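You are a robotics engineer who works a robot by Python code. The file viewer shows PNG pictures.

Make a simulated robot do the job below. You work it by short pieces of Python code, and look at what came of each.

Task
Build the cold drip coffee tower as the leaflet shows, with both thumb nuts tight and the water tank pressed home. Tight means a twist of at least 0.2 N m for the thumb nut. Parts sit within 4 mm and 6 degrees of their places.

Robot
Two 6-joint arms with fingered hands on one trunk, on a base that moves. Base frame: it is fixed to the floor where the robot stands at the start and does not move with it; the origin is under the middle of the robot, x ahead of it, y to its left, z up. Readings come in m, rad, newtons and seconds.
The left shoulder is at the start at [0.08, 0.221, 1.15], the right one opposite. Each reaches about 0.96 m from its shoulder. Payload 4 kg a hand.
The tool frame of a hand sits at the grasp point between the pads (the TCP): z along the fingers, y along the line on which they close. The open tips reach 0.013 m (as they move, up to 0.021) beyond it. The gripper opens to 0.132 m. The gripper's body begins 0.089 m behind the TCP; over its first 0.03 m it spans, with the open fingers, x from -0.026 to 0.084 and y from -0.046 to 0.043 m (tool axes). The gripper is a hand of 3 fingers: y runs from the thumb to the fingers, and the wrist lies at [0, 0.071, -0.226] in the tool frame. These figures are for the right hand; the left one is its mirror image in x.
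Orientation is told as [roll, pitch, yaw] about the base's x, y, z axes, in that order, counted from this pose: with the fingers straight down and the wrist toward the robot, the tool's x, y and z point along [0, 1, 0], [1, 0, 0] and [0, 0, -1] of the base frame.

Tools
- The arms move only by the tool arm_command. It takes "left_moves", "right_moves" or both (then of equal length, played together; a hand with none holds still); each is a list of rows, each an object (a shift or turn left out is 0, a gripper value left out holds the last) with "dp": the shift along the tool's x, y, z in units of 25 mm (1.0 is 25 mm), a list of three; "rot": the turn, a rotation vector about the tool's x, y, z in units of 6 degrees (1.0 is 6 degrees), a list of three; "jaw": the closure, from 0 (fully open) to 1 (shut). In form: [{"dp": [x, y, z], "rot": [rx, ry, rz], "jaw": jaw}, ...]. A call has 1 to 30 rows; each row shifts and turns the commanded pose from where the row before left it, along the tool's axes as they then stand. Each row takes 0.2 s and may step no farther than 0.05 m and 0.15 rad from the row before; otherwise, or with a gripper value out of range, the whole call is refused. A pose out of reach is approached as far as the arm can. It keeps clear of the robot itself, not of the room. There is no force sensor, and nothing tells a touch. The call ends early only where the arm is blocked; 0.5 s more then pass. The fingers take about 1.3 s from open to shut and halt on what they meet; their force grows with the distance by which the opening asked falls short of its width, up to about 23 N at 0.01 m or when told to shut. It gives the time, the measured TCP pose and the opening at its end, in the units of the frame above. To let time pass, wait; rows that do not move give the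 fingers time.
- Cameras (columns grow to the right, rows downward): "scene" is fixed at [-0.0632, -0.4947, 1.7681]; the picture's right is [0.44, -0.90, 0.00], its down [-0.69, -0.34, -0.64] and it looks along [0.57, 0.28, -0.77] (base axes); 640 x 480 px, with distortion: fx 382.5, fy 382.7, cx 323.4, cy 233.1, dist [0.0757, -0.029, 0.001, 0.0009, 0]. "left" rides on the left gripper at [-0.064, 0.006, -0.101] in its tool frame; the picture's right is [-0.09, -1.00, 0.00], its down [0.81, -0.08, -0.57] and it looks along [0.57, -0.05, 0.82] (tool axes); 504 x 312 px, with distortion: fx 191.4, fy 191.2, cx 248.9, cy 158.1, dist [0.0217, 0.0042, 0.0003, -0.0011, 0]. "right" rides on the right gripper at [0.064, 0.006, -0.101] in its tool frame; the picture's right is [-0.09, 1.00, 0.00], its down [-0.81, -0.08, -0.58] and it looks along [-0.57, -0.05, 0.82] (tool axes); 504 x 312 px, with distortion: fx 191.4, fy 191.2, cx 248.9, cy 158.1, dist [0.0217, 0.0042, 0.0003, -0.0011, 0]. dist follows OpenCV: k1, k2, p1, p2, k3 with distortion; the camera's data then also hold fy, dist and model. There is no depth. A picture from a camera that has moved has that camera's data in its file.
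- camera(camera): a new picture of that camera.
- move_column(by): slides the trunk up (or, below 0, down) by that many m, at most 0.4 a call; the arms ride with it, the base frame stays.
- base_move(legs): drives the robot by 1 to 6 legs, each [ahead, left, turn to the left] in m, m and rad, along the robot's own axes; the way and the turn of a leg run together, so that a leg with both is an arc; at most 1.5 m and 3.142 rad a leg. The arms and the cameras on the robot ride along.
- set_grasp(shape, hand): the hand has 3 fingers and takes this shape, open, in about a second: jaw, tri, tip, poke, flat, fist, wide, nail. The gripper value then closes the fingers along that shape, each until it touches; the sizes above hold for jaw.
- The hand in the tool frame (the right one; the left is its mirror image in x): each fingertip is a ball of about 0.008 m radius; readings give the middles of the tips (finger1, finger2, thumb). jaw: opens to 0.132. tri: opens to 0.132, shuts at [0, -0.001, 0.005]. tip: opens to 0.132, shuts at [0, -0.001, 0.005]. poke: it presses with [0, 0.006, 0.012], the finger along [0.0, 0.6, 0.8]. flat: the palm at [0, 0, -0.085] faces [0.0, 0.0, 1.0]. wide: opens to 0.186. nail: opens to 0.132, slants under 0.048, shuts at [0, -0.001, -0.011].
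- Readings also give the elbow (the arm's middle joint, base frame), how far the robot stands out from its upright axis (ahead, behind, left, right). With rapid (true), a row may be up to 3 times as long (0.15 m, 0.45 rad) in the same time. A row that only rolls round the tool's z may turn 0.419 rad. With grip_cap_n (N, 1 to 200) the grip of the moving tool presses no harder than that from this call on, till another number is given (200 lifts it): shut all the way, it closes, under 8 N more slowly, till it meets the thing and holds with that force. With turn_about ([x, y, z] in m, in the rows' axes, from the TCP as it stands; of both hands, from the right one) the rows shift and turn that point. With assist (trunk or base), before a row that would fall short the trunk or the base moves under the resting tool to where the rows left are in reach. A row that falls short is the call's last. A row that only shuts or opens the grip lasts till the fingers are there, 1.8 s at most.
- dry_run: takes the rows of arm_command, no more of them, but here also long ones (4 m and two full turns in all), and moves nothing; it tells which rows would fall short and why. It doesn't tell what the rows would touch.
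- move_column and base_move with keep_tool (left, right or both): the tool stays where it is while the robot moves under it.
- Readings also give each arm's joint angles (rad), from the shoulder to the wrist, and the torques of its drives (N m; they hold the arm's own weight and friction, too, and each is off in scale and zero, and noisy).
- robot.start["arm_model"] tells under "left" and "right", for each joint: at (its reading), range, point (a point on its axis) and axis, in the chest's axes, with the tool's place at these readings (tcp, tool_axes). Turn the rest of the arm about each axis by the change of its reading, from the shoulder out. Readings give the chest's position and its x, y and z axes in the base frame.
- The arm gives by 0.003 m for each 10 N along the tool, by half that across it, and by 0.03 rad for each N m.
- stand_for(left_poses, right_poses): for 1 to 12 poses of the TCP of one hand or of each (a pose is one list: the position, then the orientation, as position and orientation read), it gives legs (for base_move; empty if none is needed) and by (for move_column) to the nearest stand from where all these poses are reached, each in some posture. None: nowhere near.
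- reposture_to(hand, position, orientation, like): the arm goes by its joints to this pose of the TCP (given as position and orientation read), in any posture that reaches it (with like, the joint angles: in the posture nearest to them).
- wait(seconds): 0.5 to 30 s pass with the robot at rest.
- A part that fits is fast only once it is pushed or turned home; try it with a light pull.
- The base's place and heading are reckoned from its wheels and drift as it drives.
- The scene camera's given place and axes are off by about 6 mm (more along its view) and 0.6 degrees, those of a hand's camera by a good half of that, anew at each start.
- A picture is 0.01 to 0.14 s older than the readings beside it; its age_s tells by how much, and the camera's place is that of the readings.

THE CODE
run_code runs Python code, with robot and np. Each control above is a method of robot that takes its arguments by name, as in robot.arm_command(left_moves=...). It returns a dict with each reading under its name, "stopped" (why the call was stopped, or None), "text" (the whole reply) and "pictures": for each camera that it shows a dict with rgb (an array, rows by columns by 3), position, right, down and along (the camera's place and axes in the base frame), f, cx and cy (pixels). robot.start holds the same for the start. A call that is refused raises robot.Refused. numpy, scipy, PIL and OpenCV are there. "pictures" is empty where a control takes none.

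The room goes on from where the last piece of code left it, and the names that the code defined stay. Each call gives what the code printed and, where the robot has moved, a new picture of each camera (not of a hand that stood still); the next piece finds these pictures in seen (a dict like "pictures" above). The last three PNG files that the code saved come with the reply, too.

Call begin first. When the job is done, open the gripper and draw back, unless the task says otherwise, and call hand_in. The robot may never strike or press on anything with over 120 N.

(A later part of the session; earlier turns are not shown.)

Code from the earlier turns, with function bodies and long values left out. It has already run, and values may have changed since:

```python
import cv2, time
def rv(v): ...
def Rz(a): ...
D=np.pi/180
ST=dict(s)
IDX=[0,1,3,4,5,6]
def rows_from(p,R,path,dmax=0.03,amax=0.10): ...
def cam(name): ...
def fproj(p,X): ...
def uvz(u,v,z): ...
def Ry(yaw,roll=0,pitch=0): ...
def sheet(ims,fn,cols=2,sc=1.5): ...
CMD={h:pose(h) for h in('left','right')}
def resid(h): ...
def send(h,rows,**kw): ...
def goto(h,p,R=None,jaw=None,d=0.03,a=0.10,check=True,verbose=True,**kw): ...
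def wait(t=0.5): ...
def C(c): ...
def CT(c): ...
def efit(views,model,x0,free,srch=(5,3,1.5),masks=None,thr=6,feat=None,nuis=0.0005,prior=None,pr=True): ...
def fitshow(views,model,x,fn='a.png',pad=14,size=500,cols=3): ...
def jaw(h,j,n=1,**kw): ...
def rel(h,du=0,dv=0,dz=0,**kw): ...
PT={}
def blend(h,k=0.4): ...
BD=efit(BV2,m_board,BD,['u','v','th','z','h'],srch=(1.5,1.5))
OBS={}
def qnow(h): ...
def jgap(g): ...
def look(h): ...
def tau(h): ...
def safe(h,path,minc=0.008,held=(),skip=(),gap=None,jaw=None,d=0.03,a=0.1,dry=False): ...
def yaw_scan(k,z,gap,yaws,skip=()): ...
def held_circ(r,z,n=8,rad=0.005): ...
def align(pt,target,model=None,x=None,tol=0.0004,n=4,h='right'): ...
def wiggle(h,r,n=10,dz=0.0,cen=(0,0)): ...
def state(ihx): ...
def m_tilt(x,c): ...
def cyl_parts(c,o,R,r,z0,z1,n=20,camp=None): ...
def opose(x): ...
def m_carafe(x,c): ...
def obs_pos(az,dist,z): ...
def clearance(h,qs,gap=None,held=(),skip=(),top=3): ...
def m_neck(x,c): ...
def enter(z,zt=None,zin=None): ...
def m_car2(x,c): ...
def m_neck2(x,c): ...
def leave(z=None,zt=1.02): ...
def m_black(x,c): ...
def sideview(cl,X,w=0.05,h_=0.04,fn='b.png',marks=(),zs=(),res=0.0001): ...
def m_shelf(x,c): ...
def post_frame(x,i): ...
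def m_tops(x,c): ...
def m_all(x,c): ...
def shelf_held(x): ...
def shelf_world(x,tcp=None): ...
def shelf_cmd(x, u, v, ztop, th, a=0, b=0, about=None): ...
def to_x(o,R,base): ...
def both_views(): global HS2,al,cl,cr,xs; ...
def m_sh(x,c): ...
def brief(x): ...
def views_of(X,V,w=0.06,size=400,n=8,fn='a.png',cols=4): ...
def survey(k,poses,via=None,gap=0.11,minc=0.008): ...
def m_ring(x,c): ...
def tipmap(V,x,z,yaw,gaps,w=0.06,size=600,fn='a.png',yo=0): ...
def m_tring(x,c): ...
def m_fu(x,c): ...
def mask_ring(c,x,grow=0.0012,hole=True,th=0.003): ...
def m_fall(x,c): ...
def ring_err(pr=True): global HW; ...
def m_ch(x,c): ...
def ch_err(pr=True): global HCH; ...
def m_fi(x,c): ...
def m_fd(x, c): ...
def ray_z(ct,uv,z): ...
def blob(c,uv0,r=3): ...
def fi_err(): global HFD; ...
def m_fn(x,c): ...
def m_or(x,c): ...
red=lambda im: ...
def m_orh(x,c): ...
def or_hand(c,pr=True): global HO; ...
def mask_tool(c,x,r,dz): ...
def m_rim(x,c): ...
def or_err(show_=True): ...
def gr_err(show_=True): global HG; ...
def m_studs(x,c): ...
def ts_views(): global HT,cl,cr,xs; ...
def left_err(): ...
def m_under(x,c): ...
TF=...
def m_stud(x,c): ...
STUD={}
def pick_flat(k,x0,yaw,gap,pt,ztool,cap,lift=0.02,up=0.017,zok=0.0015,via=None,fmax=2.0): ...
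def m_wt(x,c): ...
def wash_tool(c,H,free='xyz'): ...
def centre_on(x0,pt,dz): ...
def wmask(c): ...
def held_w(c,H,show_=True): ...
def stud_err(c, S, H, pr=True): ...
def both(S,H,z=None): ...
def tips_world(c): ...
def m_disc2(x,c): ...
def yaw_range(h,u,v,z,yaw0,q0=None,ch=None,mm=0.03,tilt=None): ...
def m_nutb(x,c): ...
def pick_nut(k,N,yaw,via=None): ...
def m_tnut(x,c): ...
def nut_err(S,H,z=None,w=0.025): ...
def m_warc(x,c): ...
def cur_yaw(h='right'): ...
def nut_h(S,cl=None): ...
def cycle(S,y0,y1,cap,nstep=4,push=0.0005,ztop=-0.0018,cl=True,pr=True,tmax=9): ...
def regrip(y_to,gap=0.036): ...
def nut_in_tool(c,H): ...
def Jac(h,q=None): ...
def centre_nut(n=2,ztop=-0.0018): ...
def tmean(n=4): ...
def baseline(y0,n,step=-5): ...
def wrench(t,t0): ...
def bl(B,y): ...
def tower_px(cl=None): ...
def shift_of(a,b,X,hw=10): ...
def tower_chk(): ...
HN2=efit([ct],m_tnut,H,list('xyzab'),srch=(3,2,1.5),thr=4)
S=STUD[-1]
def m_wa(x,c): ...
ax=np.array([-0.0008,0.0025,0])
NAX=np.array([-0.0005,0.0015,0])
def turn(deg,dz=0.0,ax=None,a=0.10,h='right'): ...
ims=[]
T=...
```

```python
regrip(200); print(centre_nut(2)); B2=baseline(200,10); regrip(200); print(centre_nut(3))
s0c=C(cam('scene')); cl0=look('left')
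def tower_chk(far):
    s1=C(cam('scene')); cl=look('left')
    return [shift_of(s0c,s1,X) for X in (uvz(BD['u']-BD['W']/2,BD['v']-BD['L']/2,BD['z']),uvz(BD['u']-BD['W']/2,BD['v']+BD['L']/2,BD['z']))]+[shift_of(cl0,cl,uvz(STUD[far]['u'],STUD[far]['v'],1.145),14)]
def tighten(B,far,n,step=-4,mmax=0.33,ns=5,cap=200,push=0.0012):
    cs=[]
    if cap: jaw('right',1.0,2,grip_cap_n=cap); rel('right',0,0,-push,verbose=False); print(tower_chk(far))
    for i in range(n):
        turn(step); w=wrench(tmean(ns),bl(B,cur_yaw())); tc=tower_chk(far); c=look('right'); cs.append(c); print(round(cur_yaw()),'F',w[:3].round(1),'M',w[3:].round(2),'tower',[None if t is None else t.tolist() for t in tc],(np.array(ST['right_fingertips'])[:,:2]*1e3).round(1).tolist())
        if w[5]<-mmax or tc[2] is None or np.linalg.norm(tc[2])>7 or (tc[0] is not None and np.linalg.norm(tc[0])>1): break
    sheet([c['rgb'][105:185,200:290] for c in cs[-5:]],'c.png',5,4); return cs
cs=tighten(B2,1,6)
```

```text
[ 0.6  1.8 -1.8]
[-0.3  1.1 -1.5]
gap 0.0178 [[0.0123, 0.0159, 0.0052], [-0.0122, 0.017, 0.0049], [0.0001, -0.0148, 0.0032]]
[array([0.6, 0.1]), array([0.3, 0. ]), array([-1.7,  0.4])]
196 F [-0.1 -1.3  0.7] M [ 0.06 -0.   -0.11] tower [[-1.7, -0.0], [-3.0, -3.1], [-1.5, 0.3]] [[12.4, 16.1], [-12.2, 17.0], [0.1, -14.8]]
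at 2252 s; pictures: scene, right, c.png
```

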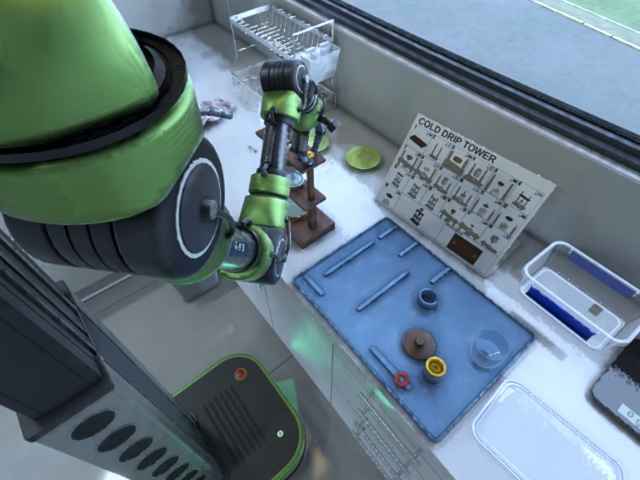

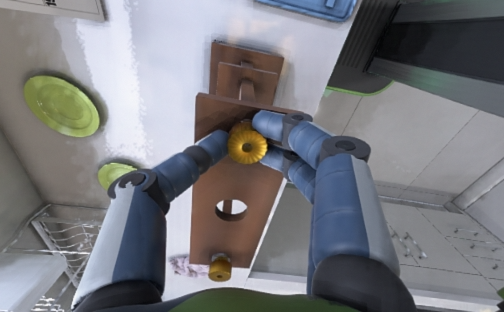

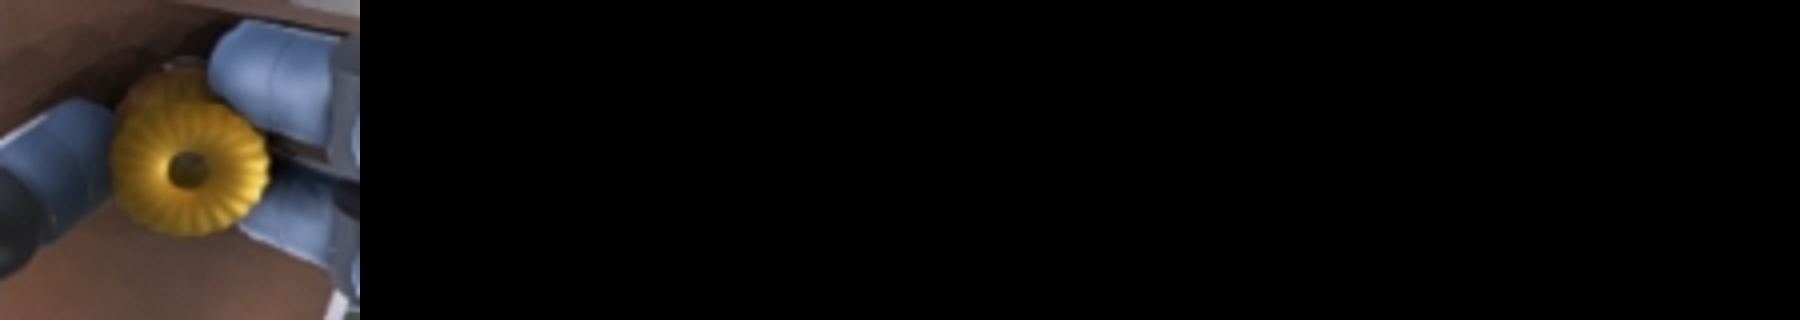

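```python
def tower_chk(far):
    s1=C(cam('scene')); cl=look('left')
    return [shift_of(cl0,cl,uvz(BD['u']-BD['W']/2,BD['v']-BD['L']/2,BD['z'])),shift_of(s0c,s1,uvz(BD['u']+BD['W']/2,BD['v']-BD['L']/2,BD['z']),7),shift_of(cl0,cl,uvz(STUD[far]['u'],STUD[far]['v'],1.145),14)]
print(tower_chk(1))
cs=tighten(B2,1,8,cap=0)
```

```text
[array([-0. ,  0.1]), array([0., 0.]), array([-1.4,  0.3])]
192 F [-0.2 -1.   0.7] M [ 0.07 -0.02 -0.1 ] tower [[-0.1, 0.1], [0.0, -0.0], [-0.9, 0.2]] [[11.5, 14.1], [-11.8, 17.0], [0.1, -14.8]]
188 F [-0.6 -0.7  1. ] M [ 0.01 -0.05 -0.14] tower [[-0.1, 0.1], [-0.1, -0.1], [-0.7, 0.1]] [[11.5, 14.1], [-11.8, 17.0], [0.1, -14.8]]
184 F [-0.5 -0.8  0.2] M [-0.03 -0.02 -0.15] tower [[-0.0, 0.0], [-0.0, -0.0], [-0.5, 0.0]] [[11.5, 14.1], [-11.8, 17.0], [-0.5, -15.7]]
180 F [-0.7 -0.2  0.2] M [ 0.12 -0.11 -0.13] tower [[-0.1, 0.0], [-0.1, -0.1], [0.5, -0.2]] [[11.5, 14.1], [-11.8, 17.0], [-0.5, -15.7]]
176 F [-0.2  1.3 -2. ] M [-0.12  0.07 -0.21] tower [[-0.1, -0.0], [-0.1, -0.0], [0.0, -0.1]] [[11.5, 14.1], [-11.8, 17.0], [-0.5, -15.2]]
172 F [-1.2 -0.2  0.5] M [ 0.01 -0.13 -0.19] tower [[-0.1, 0.0], [-0.1, -0.0], [-0.2, 0.0]] [[11.5, 14.1], [-11.8, 17.0], [-0.5, -15.2]]
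168 F [-0.3  0.9  0.7] M [-0.05 -0.01 -0.2 ] tower [[-0.1, 0.0], [-0.1, 0.1], [0.5, -0.3]] [[11.5, 14.1], [-11.8, 17.0], [-0.5, -15.2]]
164 F [-0.8 -1.3 -0. ] M [ 0.2  -0.13 -0.15] tower [[-0.0, 0.0], [-0.1, -0.0], [0.2, -0.1]] [[11.5, 14.1], [-11.8, 17.0], [-0.5, -15.2]]
at 2278 s; pictures: scene, right, c.png
```

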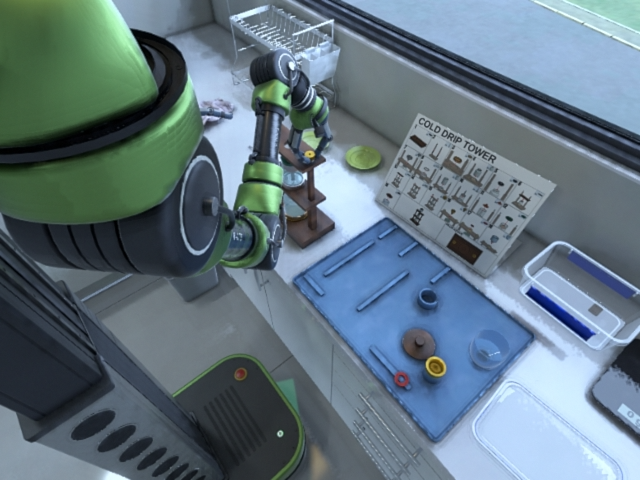

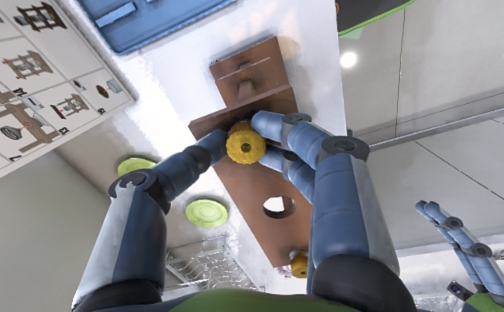

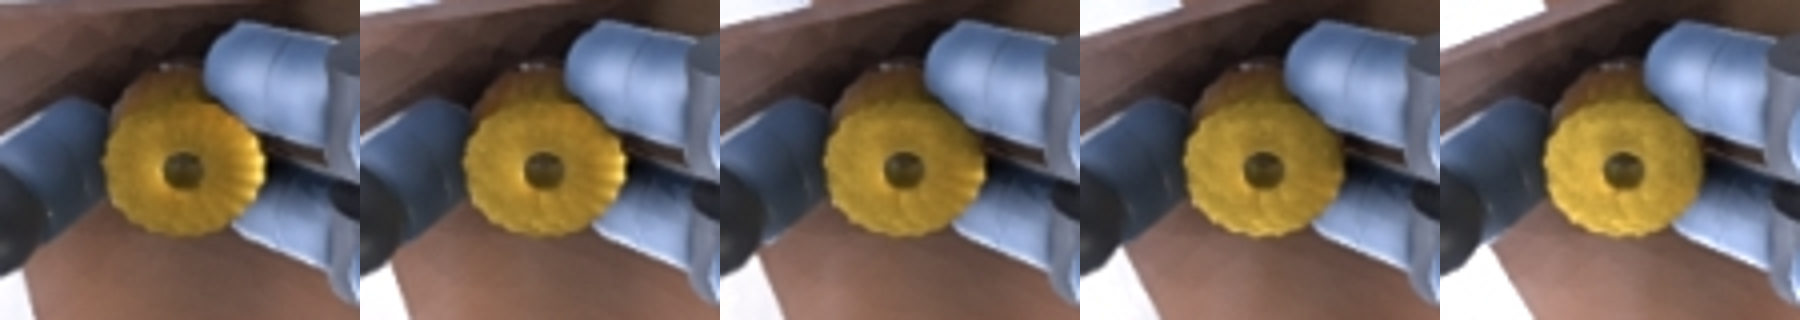

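```python
def knurl(c,H0=None,pr=False):
    H=nut_in_tool(c,H0 or HN2); ct=CT(c); t=np.linspace(100*D,260*D,320); prof=[]
    R=rv([H['a'],H['b'],0]); o=np.array([H['x'],H['y'],H['z']]); f=c['rgb'].astype(np.float32); g=(f[...,0]+f[...,1])/2-f[...,2]
    for r in (0.0123,0.0126,0.0129):
        P=o+np.c_[r*np.cos(t),r*np.sin(t),0*t]@R.T; uv=fproj(ct,P)[0].astype(np.float32); prof.append(cv2.remap(g,uv[None,:,0],uv[None,:,1],cv2.INTER_CUBIC)[0])
    p=np.mean(prof,0); p=(p-np.polyval(np.polyfit(t,p,5),t))*np.hanning(len(t))
    A={n:(p*np.exp(-1j*n*t)).sum() for n in range(16,33)}
    if pr: print({n:int(abs(a)) for n,a in A.items()})
    return A
knurl(cs[-1],pr=True); print([round(np.angle(knurl(c)[24])/24/D,1) for c in cs])
cs2=tighten(B2,1,6,cap=0); print([round(np.angle(knurl(c)[24])/24/D,1) for c in cs2])
```

```text
{16: 80, 17: 134, 18: 245, 19: 328, 20: 333, 21: 251, 22: 125, 23: 18, 24: 40, 25: 40, 26: 26, 27: 34, 28: 37, 29: 29, 30: 26, 31: 35, 32: 40}
[np.float64(-4.2), np.float64(-3.5), np.float64(-2.7), np.float64(-2.8), np.float64(-2.7), np.float64(-2.0), np.float64(-1.3), np.float64(-1.2)]
160 F [-1.4 -1.3  0.8] M [ 0.31 -0.24 -0.09] tower [[-0.1, 0.0], [-0.1, -0.0], [0.3, -0.2]] [[11.5, 14.1], [-11.8, 17.0], [0.2, -16.8]]
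156 F [-0.6 -0.4  0.8] M [ 0.16 -0.07 -0.13] tower [[-0.1, 0.0], [-0.1, 0.1], [0.6, -0.3]] [[11.5, 14.1], [-11.8, 17.0], [0.2, -16.8]]
152 F [-1.1 -0.1  0.3] M [ 0.26 -0.15 -0.14] tower [[-0.1, 0.0], [-0.2, -0.0], [0.3, -0.1]] [[11.5, 14.1], [-11.8, 17.0], [0.2, -16.8]]
148 F [-0.7 -1.3  0.6] M [ 0.32 -0.1  -0.11] tower [[-0.1, 0.1], [-0.1, 0.2], [0.5, -0.3]] [[11.5, 14.1], [-11.8, 17.0], [0.2, -16.8]]
144 F [-0.9 -0.7  1.1] M [ 0.45 -0.15 -0.12] tower [[-0.2, 0.0], [-0.1, 0.2], [1.3, -0.5]] [[11.5, 14.1], [-11.8, 17.0], [0.2, -16.8]]
140 F [-0.8 -1.2  0.9] M [ 0.4  -0.15 -0.14] tower [[-0.1, 0.0], [-0.1, 0.3], [1.1, -0.4]] [[11.5, 14.1], [-11.8, 17.0], [0.2, -16.8]]
[np.float64(-2.2), np.float64(-3.1), np.float64(-3.3), np.float64(-3.1), np.float64(-4.8), np.float64(-4.0)]
at 2297 s; pictures: scene, right, c.png
```

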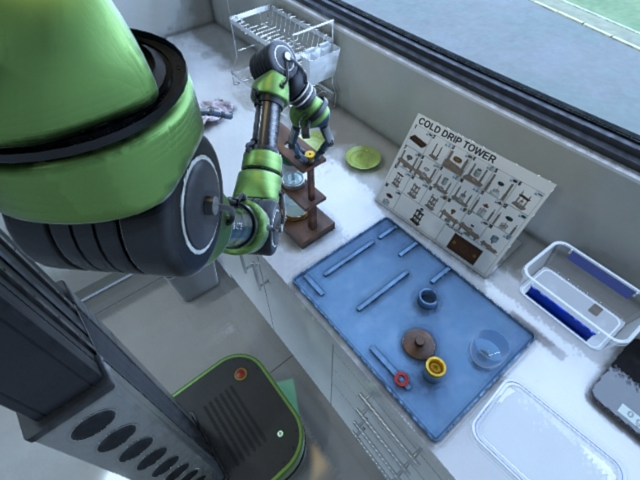

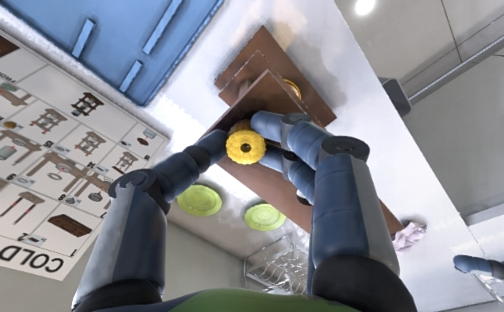

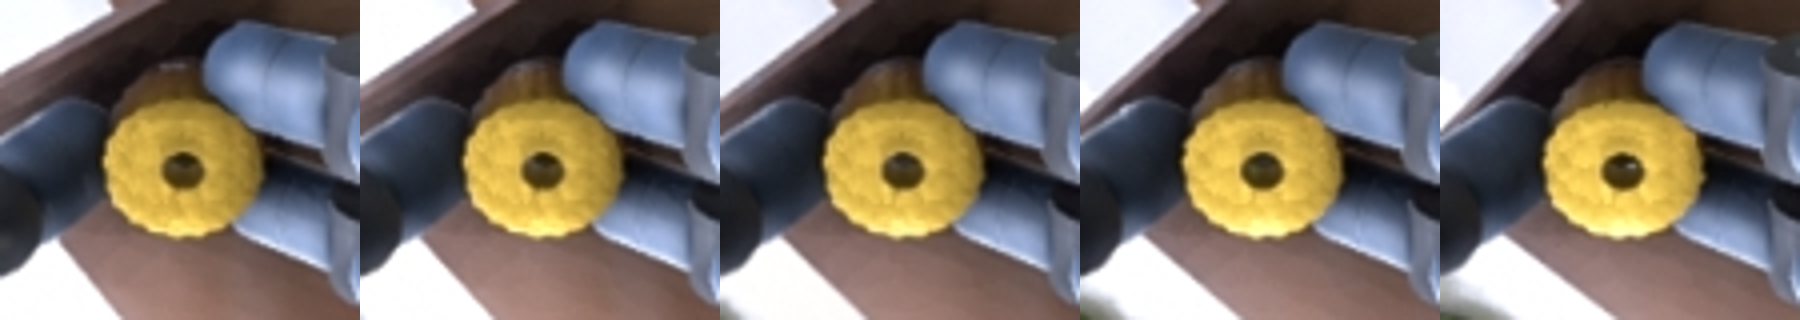

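```python
ph=lambda cs:[round(float(np.angle(knurl(c)[20])/20/D),1) for c in cs]
print(ph(cs),ph(cs2))
jaw('right',jgap(0.036),1); rel('right',0,0,0.0012,verbose=False); regrip(200); print(centre_nut(3), nut_h(S)[0])
cs=tighten(B2,1,10,step=-5); print(ph(cs))
```

```text
[5.7, 5.9, 5.7, 5.7, 6.2, 6.1, 6.2, 6.4] [6.6, 6.5, 6.5, 6.9, 6.7, 8.0]
gap 0.0356 [[0.0127, 0.0253, 0.0053], [-0.0122, 0.0262, 0.0053], [-0.0002, -0.0266, 0.0037]]
[-0.4  0.8 -2.4] 1.1599000000000002
gap 0.0165 [[0.0126, 0.0146, 0.0059], [-0.0116, 0.0171, 0.0053], [0.0001, -0.0166, 0.0034]]
[array([-0.1,  0. ]), array([-0.2,  0. ]), array([-1.4,  0.3])]
195 F [ 0.1 -1.3 -1.6] M [ 0.04  0.07 -0.1 ] tower [[-0.1, 0.0], [-0.0, 0.0], [-1.3, 0.2]] [[12.6, 14.6], [-11.6, 15.9], [0.1, -14.7]]
190 F [-0.1 -0.4 -1.9] M [-0.09  0.08 -0.28] tower [[-0.1, -0.0], [0.0, 0.2], [-0.5, 0.0]] [[12.0, 13.9], [-11.6, 15.9], [0.1, -14.7]]
185 F [-0.1 -0.4 -1.6] M [ 0.11 -0.05 -0.25] tower [[-0.1, 0.0], [0.1, 0.9], [0.1, -0.1]] [[12.0, 13.9], [-11.6, 15.9], [0.1, -14.7]]
180 F [-0.1  0.2 -0. ] M [ 0.14 -0.05 -0.29] tower [[-0.2, -0.0], [0.0, 0.6], [0.7, -0.4]] [[12.0, 13.9], [-11.6, 15.9], [0.1, -14.7]]
175 F [-0.3  0.   0. ] M [-0.01 -0.05 -0.34] tower [[-0.2, 0.0], [-0.0, 0.6], [0.3, -0.3]] [[12.0, 13.9], [-12.4, 15.7], [-0.4, -16.7]]
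[8.8, -6.5, -6.4, -6.1, -6.0]
at 2323 s; pictures: scene, right, c.png
```

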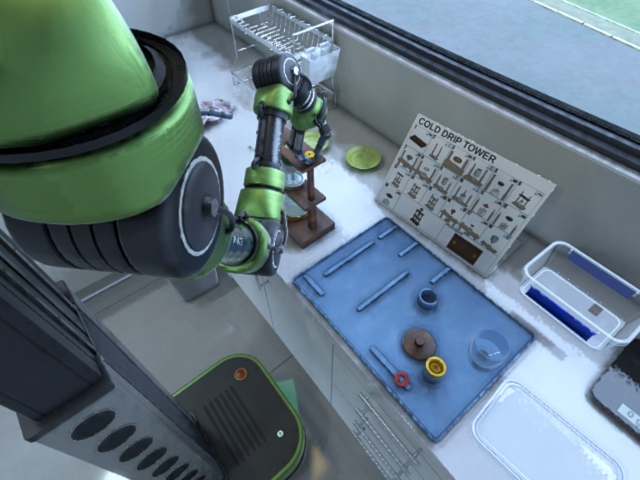

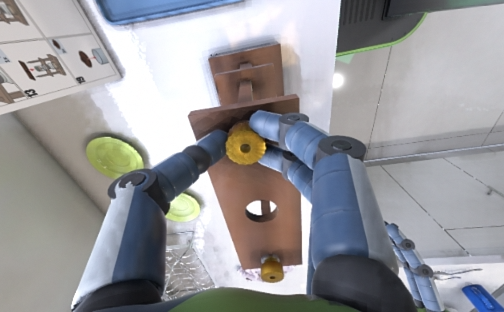

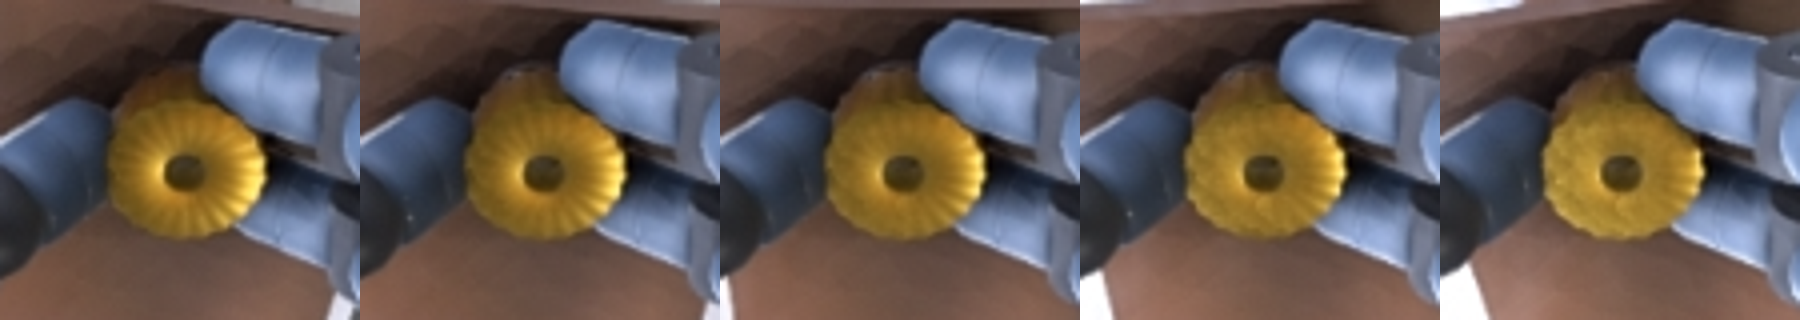

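```python
turn(-5); tl=tmean(16); c=look('right'); print(ph([c]), wrench(tl,bl(B2,cur_yaw())).round(2), tower_chk(1))
jaw('right',jgap(0.036),1); tu=tmean(16); print(wrench(tl,tu).round(2), wrench(tu,bl(B2,cur_yaw())).round(2), tower_chk(1))
```

```text
[-4.9] [-0.95 -0.86  0.42  0.15 -0.19 -0.3 ] [array([-0.2,  0.1]), array([-0. ,  0.6]), array([ 0.5, -0.4])]
gap 0.0368 [[0.0121, 0.0253, 0.0056], [-0.0123, 0.0257, 0.0049], [-0.0005, -0.0265, 0.0034]]
[-0.58 -0.66  0.57  0.13 -0.1  -0.31] [-0.37 -0.2  -0.15  0.03 -0.09  0.01] [array([-0.1,  0. ]), array([0. , 0.7]), array([ 0.3, -0.2])]
at 2341 s; pictures: scene, right
```

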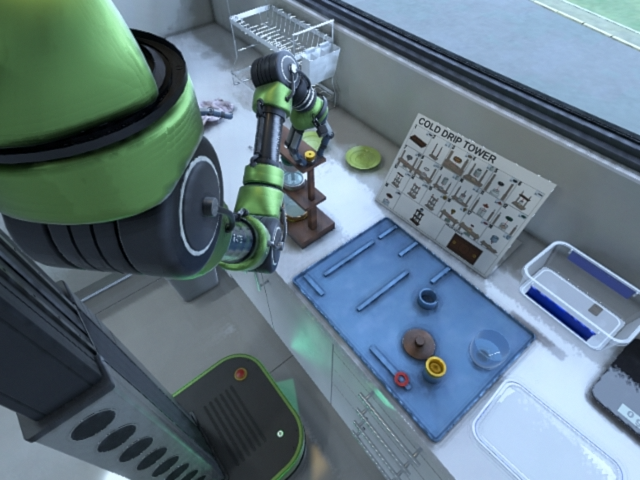

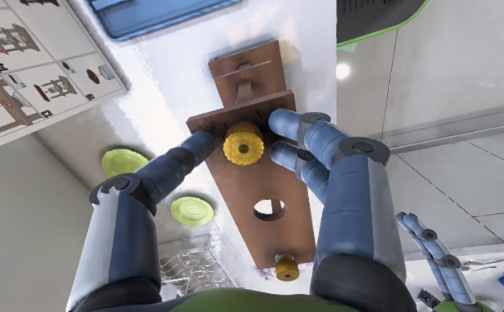

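```python
OBS['nutR']=(uvz(S['u'],S['v'],1.145),uvz(S['u'],S['v'],1.150),0.0135)
rel('right',0,0,0.04,d=0.015); blend('right'); S=STUD[1]
safe('right',[(uvz(0.603,0.304,1.2),Ry(205)),(uvz(0.603,0.304,1.178),Ry(208))],d=0.02,gap=0.036,minc=0.002); wait(0.5)
c=look('right'); NL=efit([c],m_ring,dict(u=0.6014,v=0.3042,z=1.1595,r=0.0126,ri=0.0032),['u','v'],srch=(4,3,1.5),thr=4)
d=uvz(NL['u'],NL['v'],1.158)-c['tcp'][1]@NAX-c['tcp'][0]; goto('right',CMD['right'][0]+[d[0],d[1],0],verbose=False); goto('right',CMD['right'][0]+[0,0,d[2]],d=0.005)
print(centre_nut(2)); B=baseline(208,13); regrip(208); print(centre_nut(3))
s0c=C(cam('scene')); cl0=look('left')
cs=tighten(B,-1,13,step=-5); print(ph(cs))
```

```text
r uvz [0.6047 0.1336 1.197 ] rpy [  0.9  -0.4 170.2] gap 0.0365 q [-0.76  0.52  1.71 -0.56 -1.76 -2.45] res [ 0.   0.6 -0.4] [-0.14 -0.08  0.2 ]
[('nutL', 'tip', 0.014), ('stud1', 'tip', 0.021), ('topshelf', 'tip', 0.026)] margin 0.25
r uvz [0.6033 0.3047 1.1765] rpy [   0.1    0.1 -152. ] gap 0.0365 q [-0.91  0.73  1.27 -0.28 -1.35 -2.75] res [ 0.3  0.7 -1.5] [-0.05 -0.15  0.03]
{'u': 0.6015, 'v': 0.3035} n [81] mad [0.23]
r uvz [0.6041 0.3044 1.1577] rpy [   0.1    0.2 -152. ] gap 0.0365 q [-0.91  0.71  1.25 -0.28 -1.31 -2.74] res [ 1.   0.2 -1.3] [ 0.03 -0.19  0.02]
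[-0.3  1.7 -0.8]
[-0.8  2.2 -0.9]
gap 0.0178 [[0.012, 0.0159, 0.004], [-0.0116, 0.0174, 0.0051], [-0.0003, -0.0153, 0.0029]]
[array([-0., -0.]), array([0.1, 0. ]), array([-1. ,  0.2])]
203 F [ 1.1 -0.5 -1.8] M [-0.12  0.23 -0.1 ] tower [[0.0, -0.0], [0.1, 0.0], [-1.2, 0.2]] [[12.2, 15.9], [-11.9, 16.4], [0.6, -14.6]]
198 F [-0.3 -2.2 -0.1] M [ 0.22 -0.02 -0.06] tower [[-0.0, 0.0], [0.1, 0.0], [-1.2, 0.3]] [[12.7, 14.4], [-11.9, 16.4], [0.6, -14.6]]
193 F [-0.9 -2.1 -0.6] M [ 0.29 -0.1  -0.11] tower [[-0.0, -0.0], [0.0, -0.0], [-1.0, 0.3]] [[12.7, 14.4], [-11.9, 16.4], [0.1, -15.0]]
188 F [-0.2 -0.4 -0. ] M [-0.1   0.11 -0.23] tower [[0.0, 0.0], [0.1, 0.1], [-1.0, 0.2]] [[12.7, 14.4], [-11.9, 16.4], [0.1, -15.0]]
183 F [-0.5 -0.8 -0.3] M [ 0.08  0.04 -0.2 ] tower [[-0.1, -0.0], [0.0, 0.2], [-1.1, 0.3]] [[12.7, 14.4], [-11.9, 16.4], [0.1, -15.0]]
178 F [-0.3 -0.5 -0.3] M [ 0.    0.06 -0.21] tower [[-0.0, 0.0], [0.1, 0.1], [-1.0, 0.3]] [[12.7, 14.4], [-11.9, 16.4], [0.1, -15.0]]
173 F [ 0.3  1.2 -0.1] M [-0.22  0.17 -0.32] tower [[-0.1, -0.0], [-0.0, 0.0], [-0.6, 0.3]] [[12.7, 14.4], [-11.9, 16.4], [0.1, -15.0]]
168 F [-0.5  1.7 -2.4] M [-0.1   0.04 -0.29] tower [[-0.0, -0.1], [-0.1, 0.0], [-0.7, 0.2]] [[12.7, 14.4], [-11.9, 16.4], [0.1, -15.0]]
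163 F [-0.1  1.2 -2.4] M [-0.14  0.1  -0.3 ] tower [[-0.0, -0.0], [-0.1, 0.1], [-0.8, 0.2]] [[12.7, 14.4], [-11.9, 16.4], [0.1, -15.0]]
158 F [-0.6  1.6 -3. ] M [-0.02  0.02 -0.28] tower [[-0.0, -0.1], [-0.1, 0.1], [-1.0, 0.2]] [[12.7, 14.4], [-11.9, 16.4], [0.1, -15.0]]
153 F [ 0.4  2.7 -3.2] M [-0.21  0.13 -0.35] tower [[-0.1, -0.2], [-0.1, 0.1], [-0.4, 0.2]] [[11.6, 14.1], [-11.9, 16.4], [0.1, -15.0]]
[-5.4, -4.1, -3.9, -3.8, -2.9, -3.0, -2.6, -0.7, 0.2, 9.0, 2.8]
at 2421 s; pictures: scene, right, c.png
```

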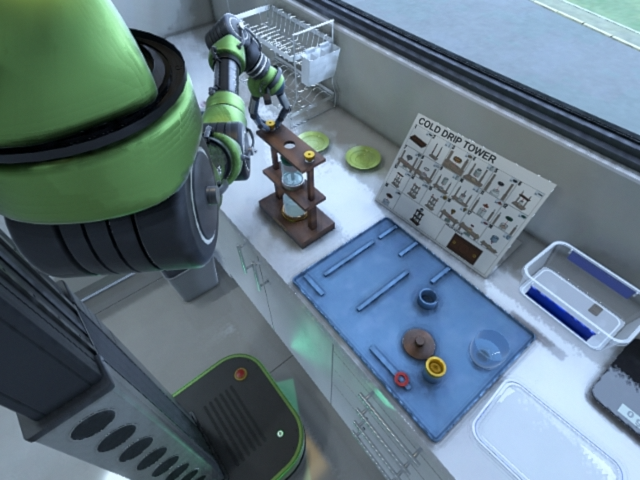

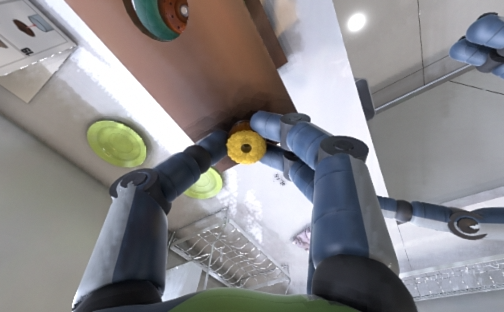

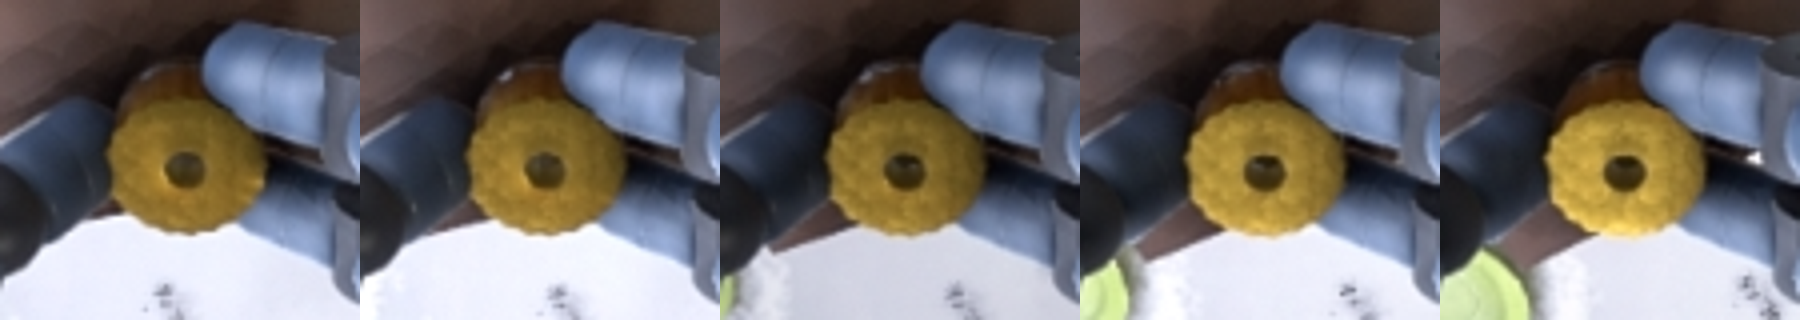

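```python
turn(-5); tl=tmean(16); c=look('right'); print(ph([c]), wrench(tl,bl(B,cur_yaw())).round(2), tower_chk(-1))
jaw('right',jgap(0.036),1); tu=tmean(16); print(wrench(tl,tu).round(2), wrench(tu,bl(B,cur_yaw())).round(2), tower_chk(-1))
```

```text
[4.1] [-0.59  2.02 -0.57  0.12 -0.04 -0.25] [array([-0.2, -0.1]), array([-0. ,  0.4]), array([-0.5,  0.3])]
gap 0.0374 [[0.0126, 0.0259, 0.0057], [-0.0126, 0.0251, 0.0046], [0.0002, -0.0261, 0.0038]]
[-0.71  2.07 -0.62  0.11 -0.06 -0.26] [ 0.12 -0.04  0.04  0.01  0.02  0.  ] [array([-0.1, -0. ]), array([-0. ,  0.2]), array([-0.2, -0.1])]
at 2439 s; pictures: scene, right
```

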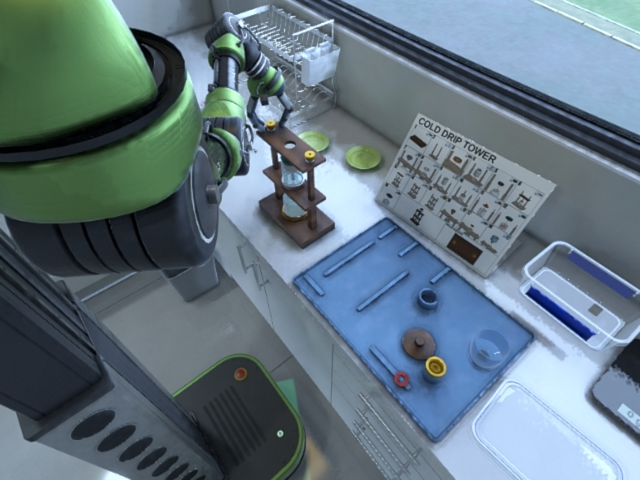

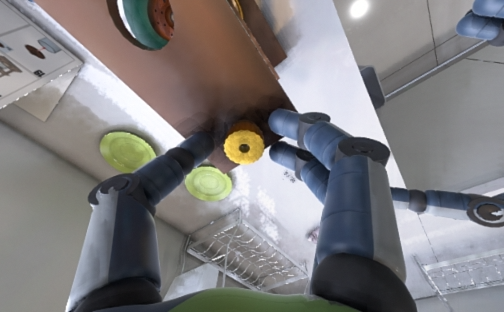

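```python
rel('right',0,0,0.0012,verbose=False); regrip(200); print(centre_nut(3))
cs=tighten(B,-1,5,step=-5,mmax=0.40); print(ph(cs))
tl=tmean(16); print(wrench(tl,bl(B,cur_yaw())).round(2))
jaw('right',jgap(0.036),1); tu=tmean(16); print(wrench(tl,tu).round(2), wrench(tu,bl(B,cur_yaw())).round(2), tower_chk(-1))
```

```text
[-0.4  0.9 -1.8]
gap 0.018 [[0.0121, 0.015, 0.0044], [-0.0107, 0.0172, 0.0053], [-0.0003, -0.016, 0.0034]]
[array([ 0. , -0.1]), array([-0. ,  0.4]), array([-0.7,  0.1])]
195 F [ 0.6  0.5 -2.8] M [-0.16  0.15 -0.19] tower [[-0.1, -0.0], [-0.1, 0.1], [-1.1, 0.2]] [[12.6, 15.1], [-10.7, 17.2], [0.0, -15.3]]
190 F [-0.1 -0.6 -2.6] M [ 0.05  0.01 -0.23] tower [[-0.1, -0.1], [-0.1, 0.1], [-1.0, 0.3]] [[12.6, 15.1], [-10.7, 17.2], [0.0, -15.3]]
185 F [-0.1  0.5 -3.4] M [-0.05  0.06 -0.36] tower [[-0.1, -0.1], [-0.0, 0.3], [-1.2, 0.3]] [[12.6, 15.1], [-11.9, 16.1], [0.0, -15.3]]
180 F [ 0.3  2.1 -2.7] M [-0.12  0.17 -0.37] tower [[-0.2, -0.2], [0.0, 1.1], [-1.1, 0.3]] [[12.6, 15.1], [-11.9, 16.1], [0.0, -15.3]]
175 F [-0.5  2.5 -3.4] M [-0.   -0.   -0.38] tower [[-0.1, -0.2], [0.0, 0.8], [-0.8, 0.3]] [[12.6, 15.1], [-12.2, 16.0], [-0.6, -16.3]]
[-8.4, -5.0, 3.1, -3.7, -3.9]
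[-0.56  2.27 -3.67  0.01 -0.   -0.36]
gap 0.0369 [[0.0123, 0.0262, 0.005], [-0.0115, 0.0254, 0.005], [0.0004, -0.027, 0.0034]]
[-0.63  2.48 -3.63 -0.02 -0.04 -0.36] [ 0.07 -0.21 -0.04  0.03  0.03 -0.01] [array([-0.2, -0.1]), array([0.1, 1.1]), array([-0.1,  0. ])]
at 2482 s; pictures: scene, right, c.png
```

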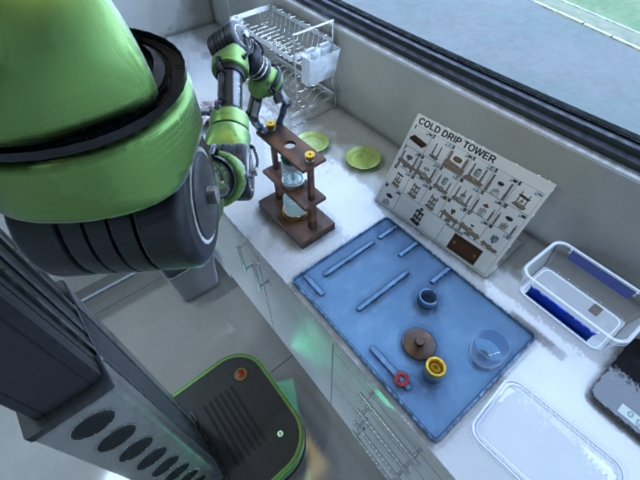

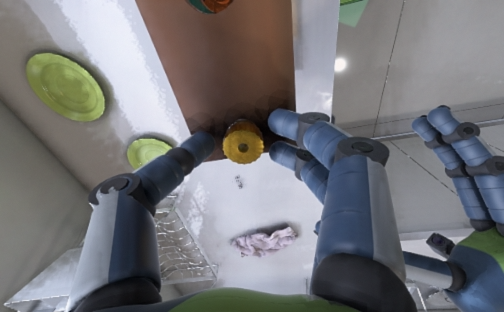

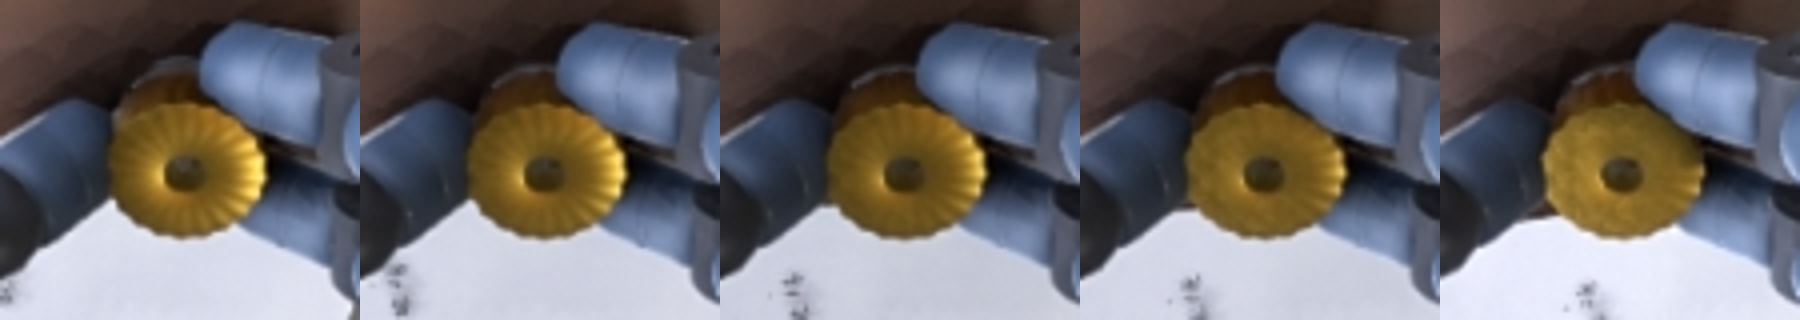

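```python
rel('right',0,0,0.04,d=0.015); blend('right'); S=STUD[-1]
safe('right',[(uvz(0.604,0.134,1.2),Ry(195)),(uvz(0.604,0.134,1.178),Ry(198))],d=0.02,gap=0.036,minc=0.002); wait(0.5)
c=look('right'); NR=efit([c],m_ring,dict(u=0.6035,v=0.1343,z=1.1595,r=0.0126,ri=0.0032),['u','v'],srch=(4,3,1.5),thr=4)
d=uvz(NR['u'],NR['v'],1.158)-c['tcp'][1]@NAX-c['tcp'][0]; goto('right',CMD['right'][0]+[d[0],d[1],0],verbose=False); goto('right',CMD['right'][0]+[0,0,d[2]],d=0.005)
print(centre_nut(3)); s0c=C(cam('scene')); cl0=look('left')
cs=tighten(B2,1,4,step=-5,mmax=0.38); print(ph(cs))
tl=tmean(16); print(wrench(tl,bl(B2,cur_yaw())).round(2))
jaw('right',jgap(0.036),1); tu=tmean(16); print(wrench(tl,tu).round(2), wrench(tu,bl(B2,cur_yaw())).round(2), tower_chk(1))
```

```text
r uvz [0.6046 0.3043 1.1962] rpy [  0.1  -0.2 174.7] gap 0.0369 q [-0.95  0.84  1.13 -0.59 -1.57 -2.22] res [ 1.8  1.3 -0.3] [0.17 0.43 0.  ]
[('nutR', 'tip', 0.014), ('stud-1', 'tip', 0.021), ('topshelf', 'tip', 0.026)] margin 0.17
r uvz [0.6049 0.1337 1.1784] rpy [   0.1   -0.2 -162. ] gap 0.0368 q [-0.71  0.44  1.78 -0.25 -1.57 -2.83] res [ 0.9 -0.3  0.4] [-0.18  0.18 -0.01]
{'u': 0.6034, 'v': 0.1341} n [83] mad [0.25]
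r uvz [0.6041 0.1352 1.1582] rpy [   0.1   -0.2 -162. ] gap 0.0368 q [-0.71  0.42  1.76 -0.26 -1.52 -2.81] res [0.5 0.9 0.2] [-0.11  0.11 -0.  ]
[-0.8  1.2 -1.8]
gap 0.0181 [[0.0116, 0.0164, 0.0051], [-0.012, 0.018, 0.0053], [-0.0002, -0.0172, 0.0033]]
[array([ 0.1, -0.1]), array([0., 0.]), array([-0.4,  0. ])]
193 F [-0.1  1.4  0.5] M [-0.08 -0.06 -0.1 ] tower [[-0.0, -0.1], [0.0, 0.0], [0.1, -0.0]] [[12.0, 14.4], [-11.3, 17.2], [0.0, -16.4]]
188 F [0.3 0.1 0.6] M [ 0.09  0.04 -0.1 ] tower [[-0.0, -0.1], [-0.0, -0.1], [0.1, -0.1]] [[12.0, 14.4], [-11.3, 17.2], [0.0, -16.4]]
183 F [-0.3  1.1  1.1] M [ 0.09 -0.03 -0.14] tower [[-0.1, -0.1], [-0.0, -0.0], [0.1, -0.1]] [[11.5, 13.4], [-12.7, 17.0], [0.0, -16.4]]
178 F [-0.6  2.4 -0.2] M [ 0.04 -0.19 -0.23] tower [[-0.0, -0.1], [-0.1, -0.1], [1.1, -0.3]] [[11.5, 13.4], [-12.7, 17.0], [0.0, -16.4]]
[-7.2, -2.5, 0.9, 5.0]
[-0.81  1.86 -0.27  0.09 -0.21 -0.23]
gap 0.0374 [[0.0126, 0.0266, 0.0053], [-0.0121, 0.0264, 0.005], [0.0003, -0.0272, 0.004]]
[-0.41  2.03 -0.06  0.06 -0.1  -0.25] [-0.4  -0.17 -0.21  0.04 -0.1   0.02] [array([-0., -0.]), array([-0.1, -0. ]), array([-0.3,  0. ])]
at 2524 s; pictures: scene, right, c.png
```

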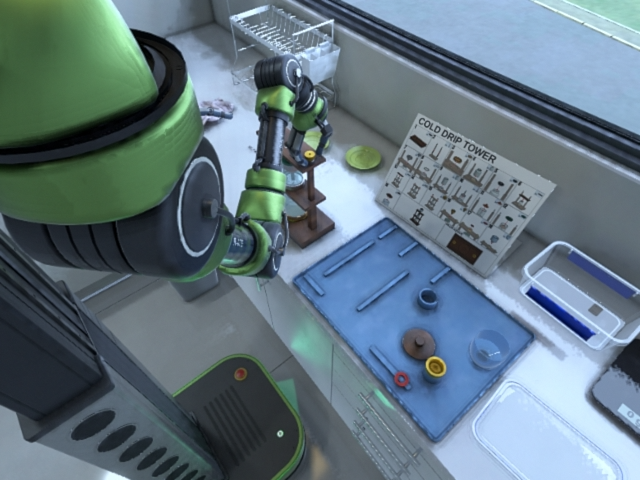

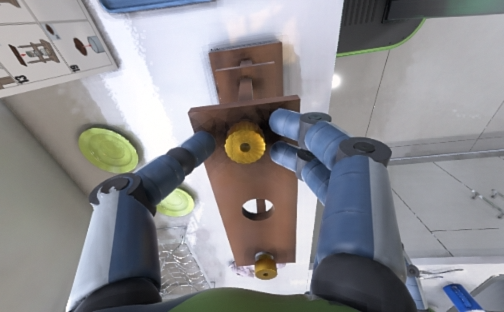

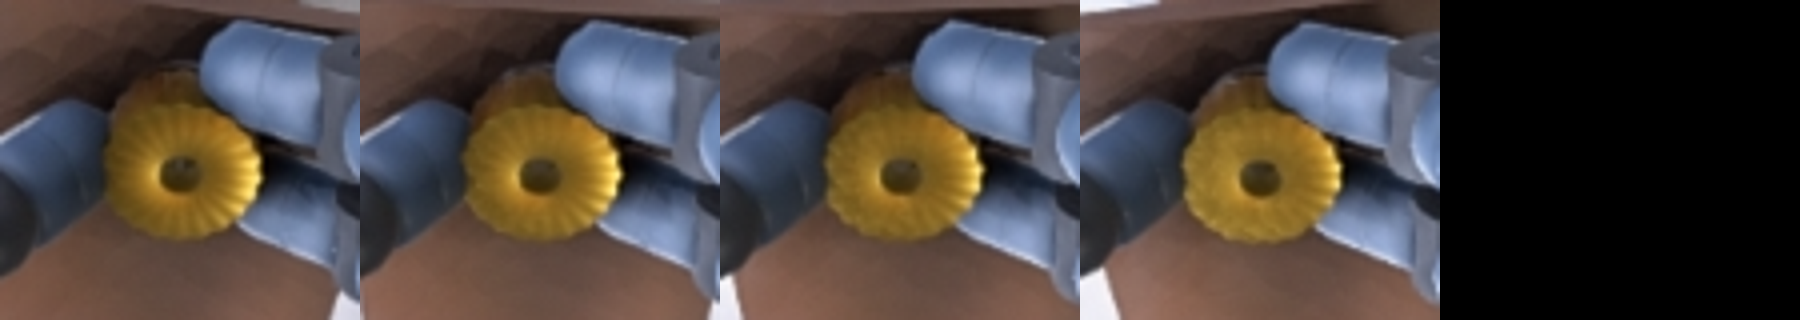

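```python
rel('right',0,0,0.0012,verbose=False); regrip(200); print(centre_nut(3,ztop=-0.001))
cs=tighten(B2,1,7,step=-5,mmax=0.36); print(ph(cs))
tl=tmean(16); print(wrench(tl,bl(B2,cur_yaw())).round(2))
jaw('right',jgap(0.036),1); tu=tmean(16); print(wrench(tl,tu).round(2), wrench(tu,bl(B2,cur_yaw())).round(2), tower_chk(1))
```

```text
[-0.4  1.4 -0.9]
gap 0.0165 [[0.0118, 0.0161, 0.0056], [-0.0112, 0.0184, 0.005], [-0.0001, -0.0146, 0.0029]]
[array([-0.1, -0.1]), array([-0.1, -0. ]), array([-1.6,  0.4])]
195 F [-0.2  1.7 -2.4] M [-0.04 -0.11 -0.09] tower [[-0.0, -0.2], [-0.2, -0.0], [-1.2, 0.2]] [[12.4, 15.3], [-12.4, 16.9], [-0.1, -14.6]]
190 F [ 0.3  2.1 -2.6] M [ 0.06  0.04 -0.11] tower [[0.0, -0.2], [-0.1, 0.0], [-0.3, 0.1]] [[12.1, 13.6], [-11.4, 18.4], [-0.1, -14.6]]
185 F [ 0.   2.3 -2.2] M [-0.08  0.05 -0.17] tower [[0.0, -0.2], [-0.1, 0.0], [-0.4, 0.0]] [[12.1, 13.6], [-12.2, 16.6], [-0.1, -14.6]]
180 F [-0.3  2.8 -2.2] M [ 0.01 -0.05 -0.23] tower [[-0.0, -0.2], [-0.1, -0.0], [0.2, -0.1]] [[12.0, 13.1], [-12.2, 16.6], [-0.1, -14.6]]
175 F [-0.3  2.7 -1.5] M [ 0.11 -0.05 -0.27] tower [[-0.0, -0.2], [-0.2, -0.0], [0.3, -0.1]] [[11.7, 10.9], [-11.2, 16.8], [0.2, -14.8]]
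170 F [-0.9  2.7 -0.5] M [ 0.06 -0.15 -0.37] tower [[-0.1, -0.3], [-0.2, -0.0], [0.6, -0.3]] [[11.7, 10.9], [-11.7, 17.4], [-0.1, -16.5]]
[8.8, -5.0, -1.3, 3.1, 8.3, -5.8]
[-1.2   1.95 -0.85  0.18 -0.22 -0.32]
gap 0.0366 [[0.0121, 0.0268, 0.0053], [-0.012, 0.0261, 0.0066], [0.0003, -0.0279, 0.0034]]
[-1.05  1.91 -0.55  0.2  -0.17 -0.31] [-0.14  0.03 -0.3  -0.02 -0.06 -0.01] [array([-0.1, -0.1]), array([-0.2, -0.1]), array([ 0.1, -0.2])]
at 2569 s; pictures: scene, right, c.png
```

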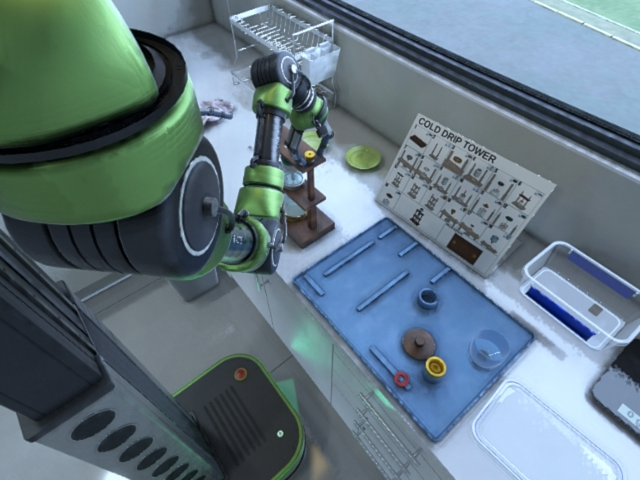

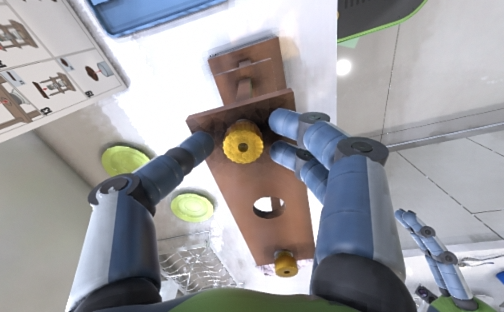

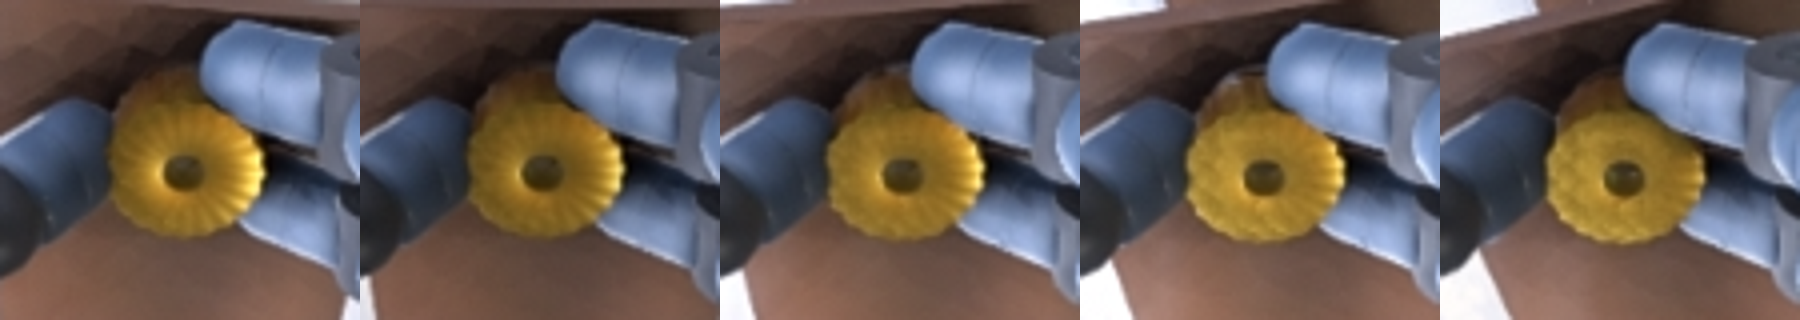

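```python
rel('right',0,0,0.05,d=0.015); blend('right'); V=[]
for (v,yaw) in [(0.2,170),(0.23,200)]:
    safe('right',[(uvz(0.602,v,1.215),Ry(yaw))],jaw=jgap(0.1),gap=0.1); wait(0.6); V.append(look('right'))
TFn=efit(V,m_sh,TF,['u','v','z','th'],srch=(3,2,1.5),thr=4); fitshow(V,m_sh,TFn,'a.png',size=600); print(brief(TF))
safe('right',[(uvz(0.55,0.0,1.21),Ry(170)),(uvz(0.55,-0.25,1.05),Ry(130))],gap=0.1)
print(brief(PT['valve'])); yaw_scan('valve',0.905,0.06,range(40,150,15))
```

```text
r uvz [0.6042 0.1341 1.2068] rpy [  0.1  -0.3 170.3] gap 0.0363 q [-0.76  0.53  1.73 -0.55 -1.77 -2.46] res [ 0.3  1.7 -0.6] [0.02 0.11 0.21]
[('nutR', 'tip', 0.059), ('topshelf', 'tip', 0.06), ('stud-1', 'tip', 0.066)] margin 0.24
r uvz [0.6009 0.201  1.2141] rpy [ -0.2  -0.1 170.1] gap 0.1011 q [-0.85  0.64  1.55 -0.59 -1.75 -2.35] res [-1.1  1.  -0.9] [0.25 0.07 0.15]
[('topshelf', 'tip', 0.064), ('nutL', 'tip', 0.076), ('nutR', 'tip', 0.08)] margin 0.25
r uvz [0.6029 0.2309 1.2172] rpy [   0.2    0.2 -160.1] gap 0.1011 q [-0.84  0.64  1.56 -0.32 -1.57 -2.75] res [0.9 0.9 2.2] [-0.08 -0.27 -0.06]
{'u': 0.6022, 'v': 0.2203, 'z': 1.1388, 'th': -0.0011} n [91, 84] mad [0.12, 0.12]
{'u': 0.6013, 'v': 0.2195, 'z': 1.1389, 'a': 0.0, 'b': 0.0, 'th': 0.0002, 'W': 0.076, 'L': 0.21, 'rc': 0.016}
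[('nutR', 'tip', 0.046), ('stud-1', 'tip', 0.053), ('topshelf', 'tip', 0.061)] margin 0.13
r uvz [ 0.5515 -0.2514  1.0509] rpy [ -0.2   0.  130.1] gap 0.1012 q [-0.03 -0.07  2.06 -0.53 -1.52 -2.34] res [ 1.5 -1.4  0.9] [ 0.11 -0.13  0.1 ]
{'u': 0.5481, 'v': -0.3841, 'z': 0.9082, 'r': 0.0219}
40 ok 0.13 [('t_knob', 'tip', 0.024), ('t_lid', 'tip', 0.028), ('t_red', 'tip', 0.056)]
55 ok 0.26 [('t_knob', 'tip', 0.024), ('t_lid', 'tip', 0.028), ('t_red', 'tip', 0.062)]
70 ok 0.41 [('t_knob', 'tip', 0.025), ('t_lid', 'tip', 0.028), ('t_red', 'tip', 0.053)]
85 ok 0.57 [('t_knob', 'tip', 0.023), ('t_lid', 'tip', 0.028), ('t_red', 'tip', 0.045)]
100 ok 0.73 [('t_knob', 'tip', 0.026), ('t_lid', 'tip', 0.028), ('t_red', 'tip', 0.038)]
115 ok 0.83 [('t_lid', 'tip', 0.029), ('t_knob', 'tip', 0.033), ('t_red', 'tip', 0.034)]
130 ok 0.52 [('t_red', 'tip', 0.032), ('t_lid', 'tip', 0.032), ('t_knob', 'tip', 0.042)]
145 ok 0.15 [('t_red', 'tip', 0.032), ('t_tank', 'knuckle', 0.037), ('t_lid', 'tip', 0.037)]
at 2580 s; pictures: scene, right, a.png
```

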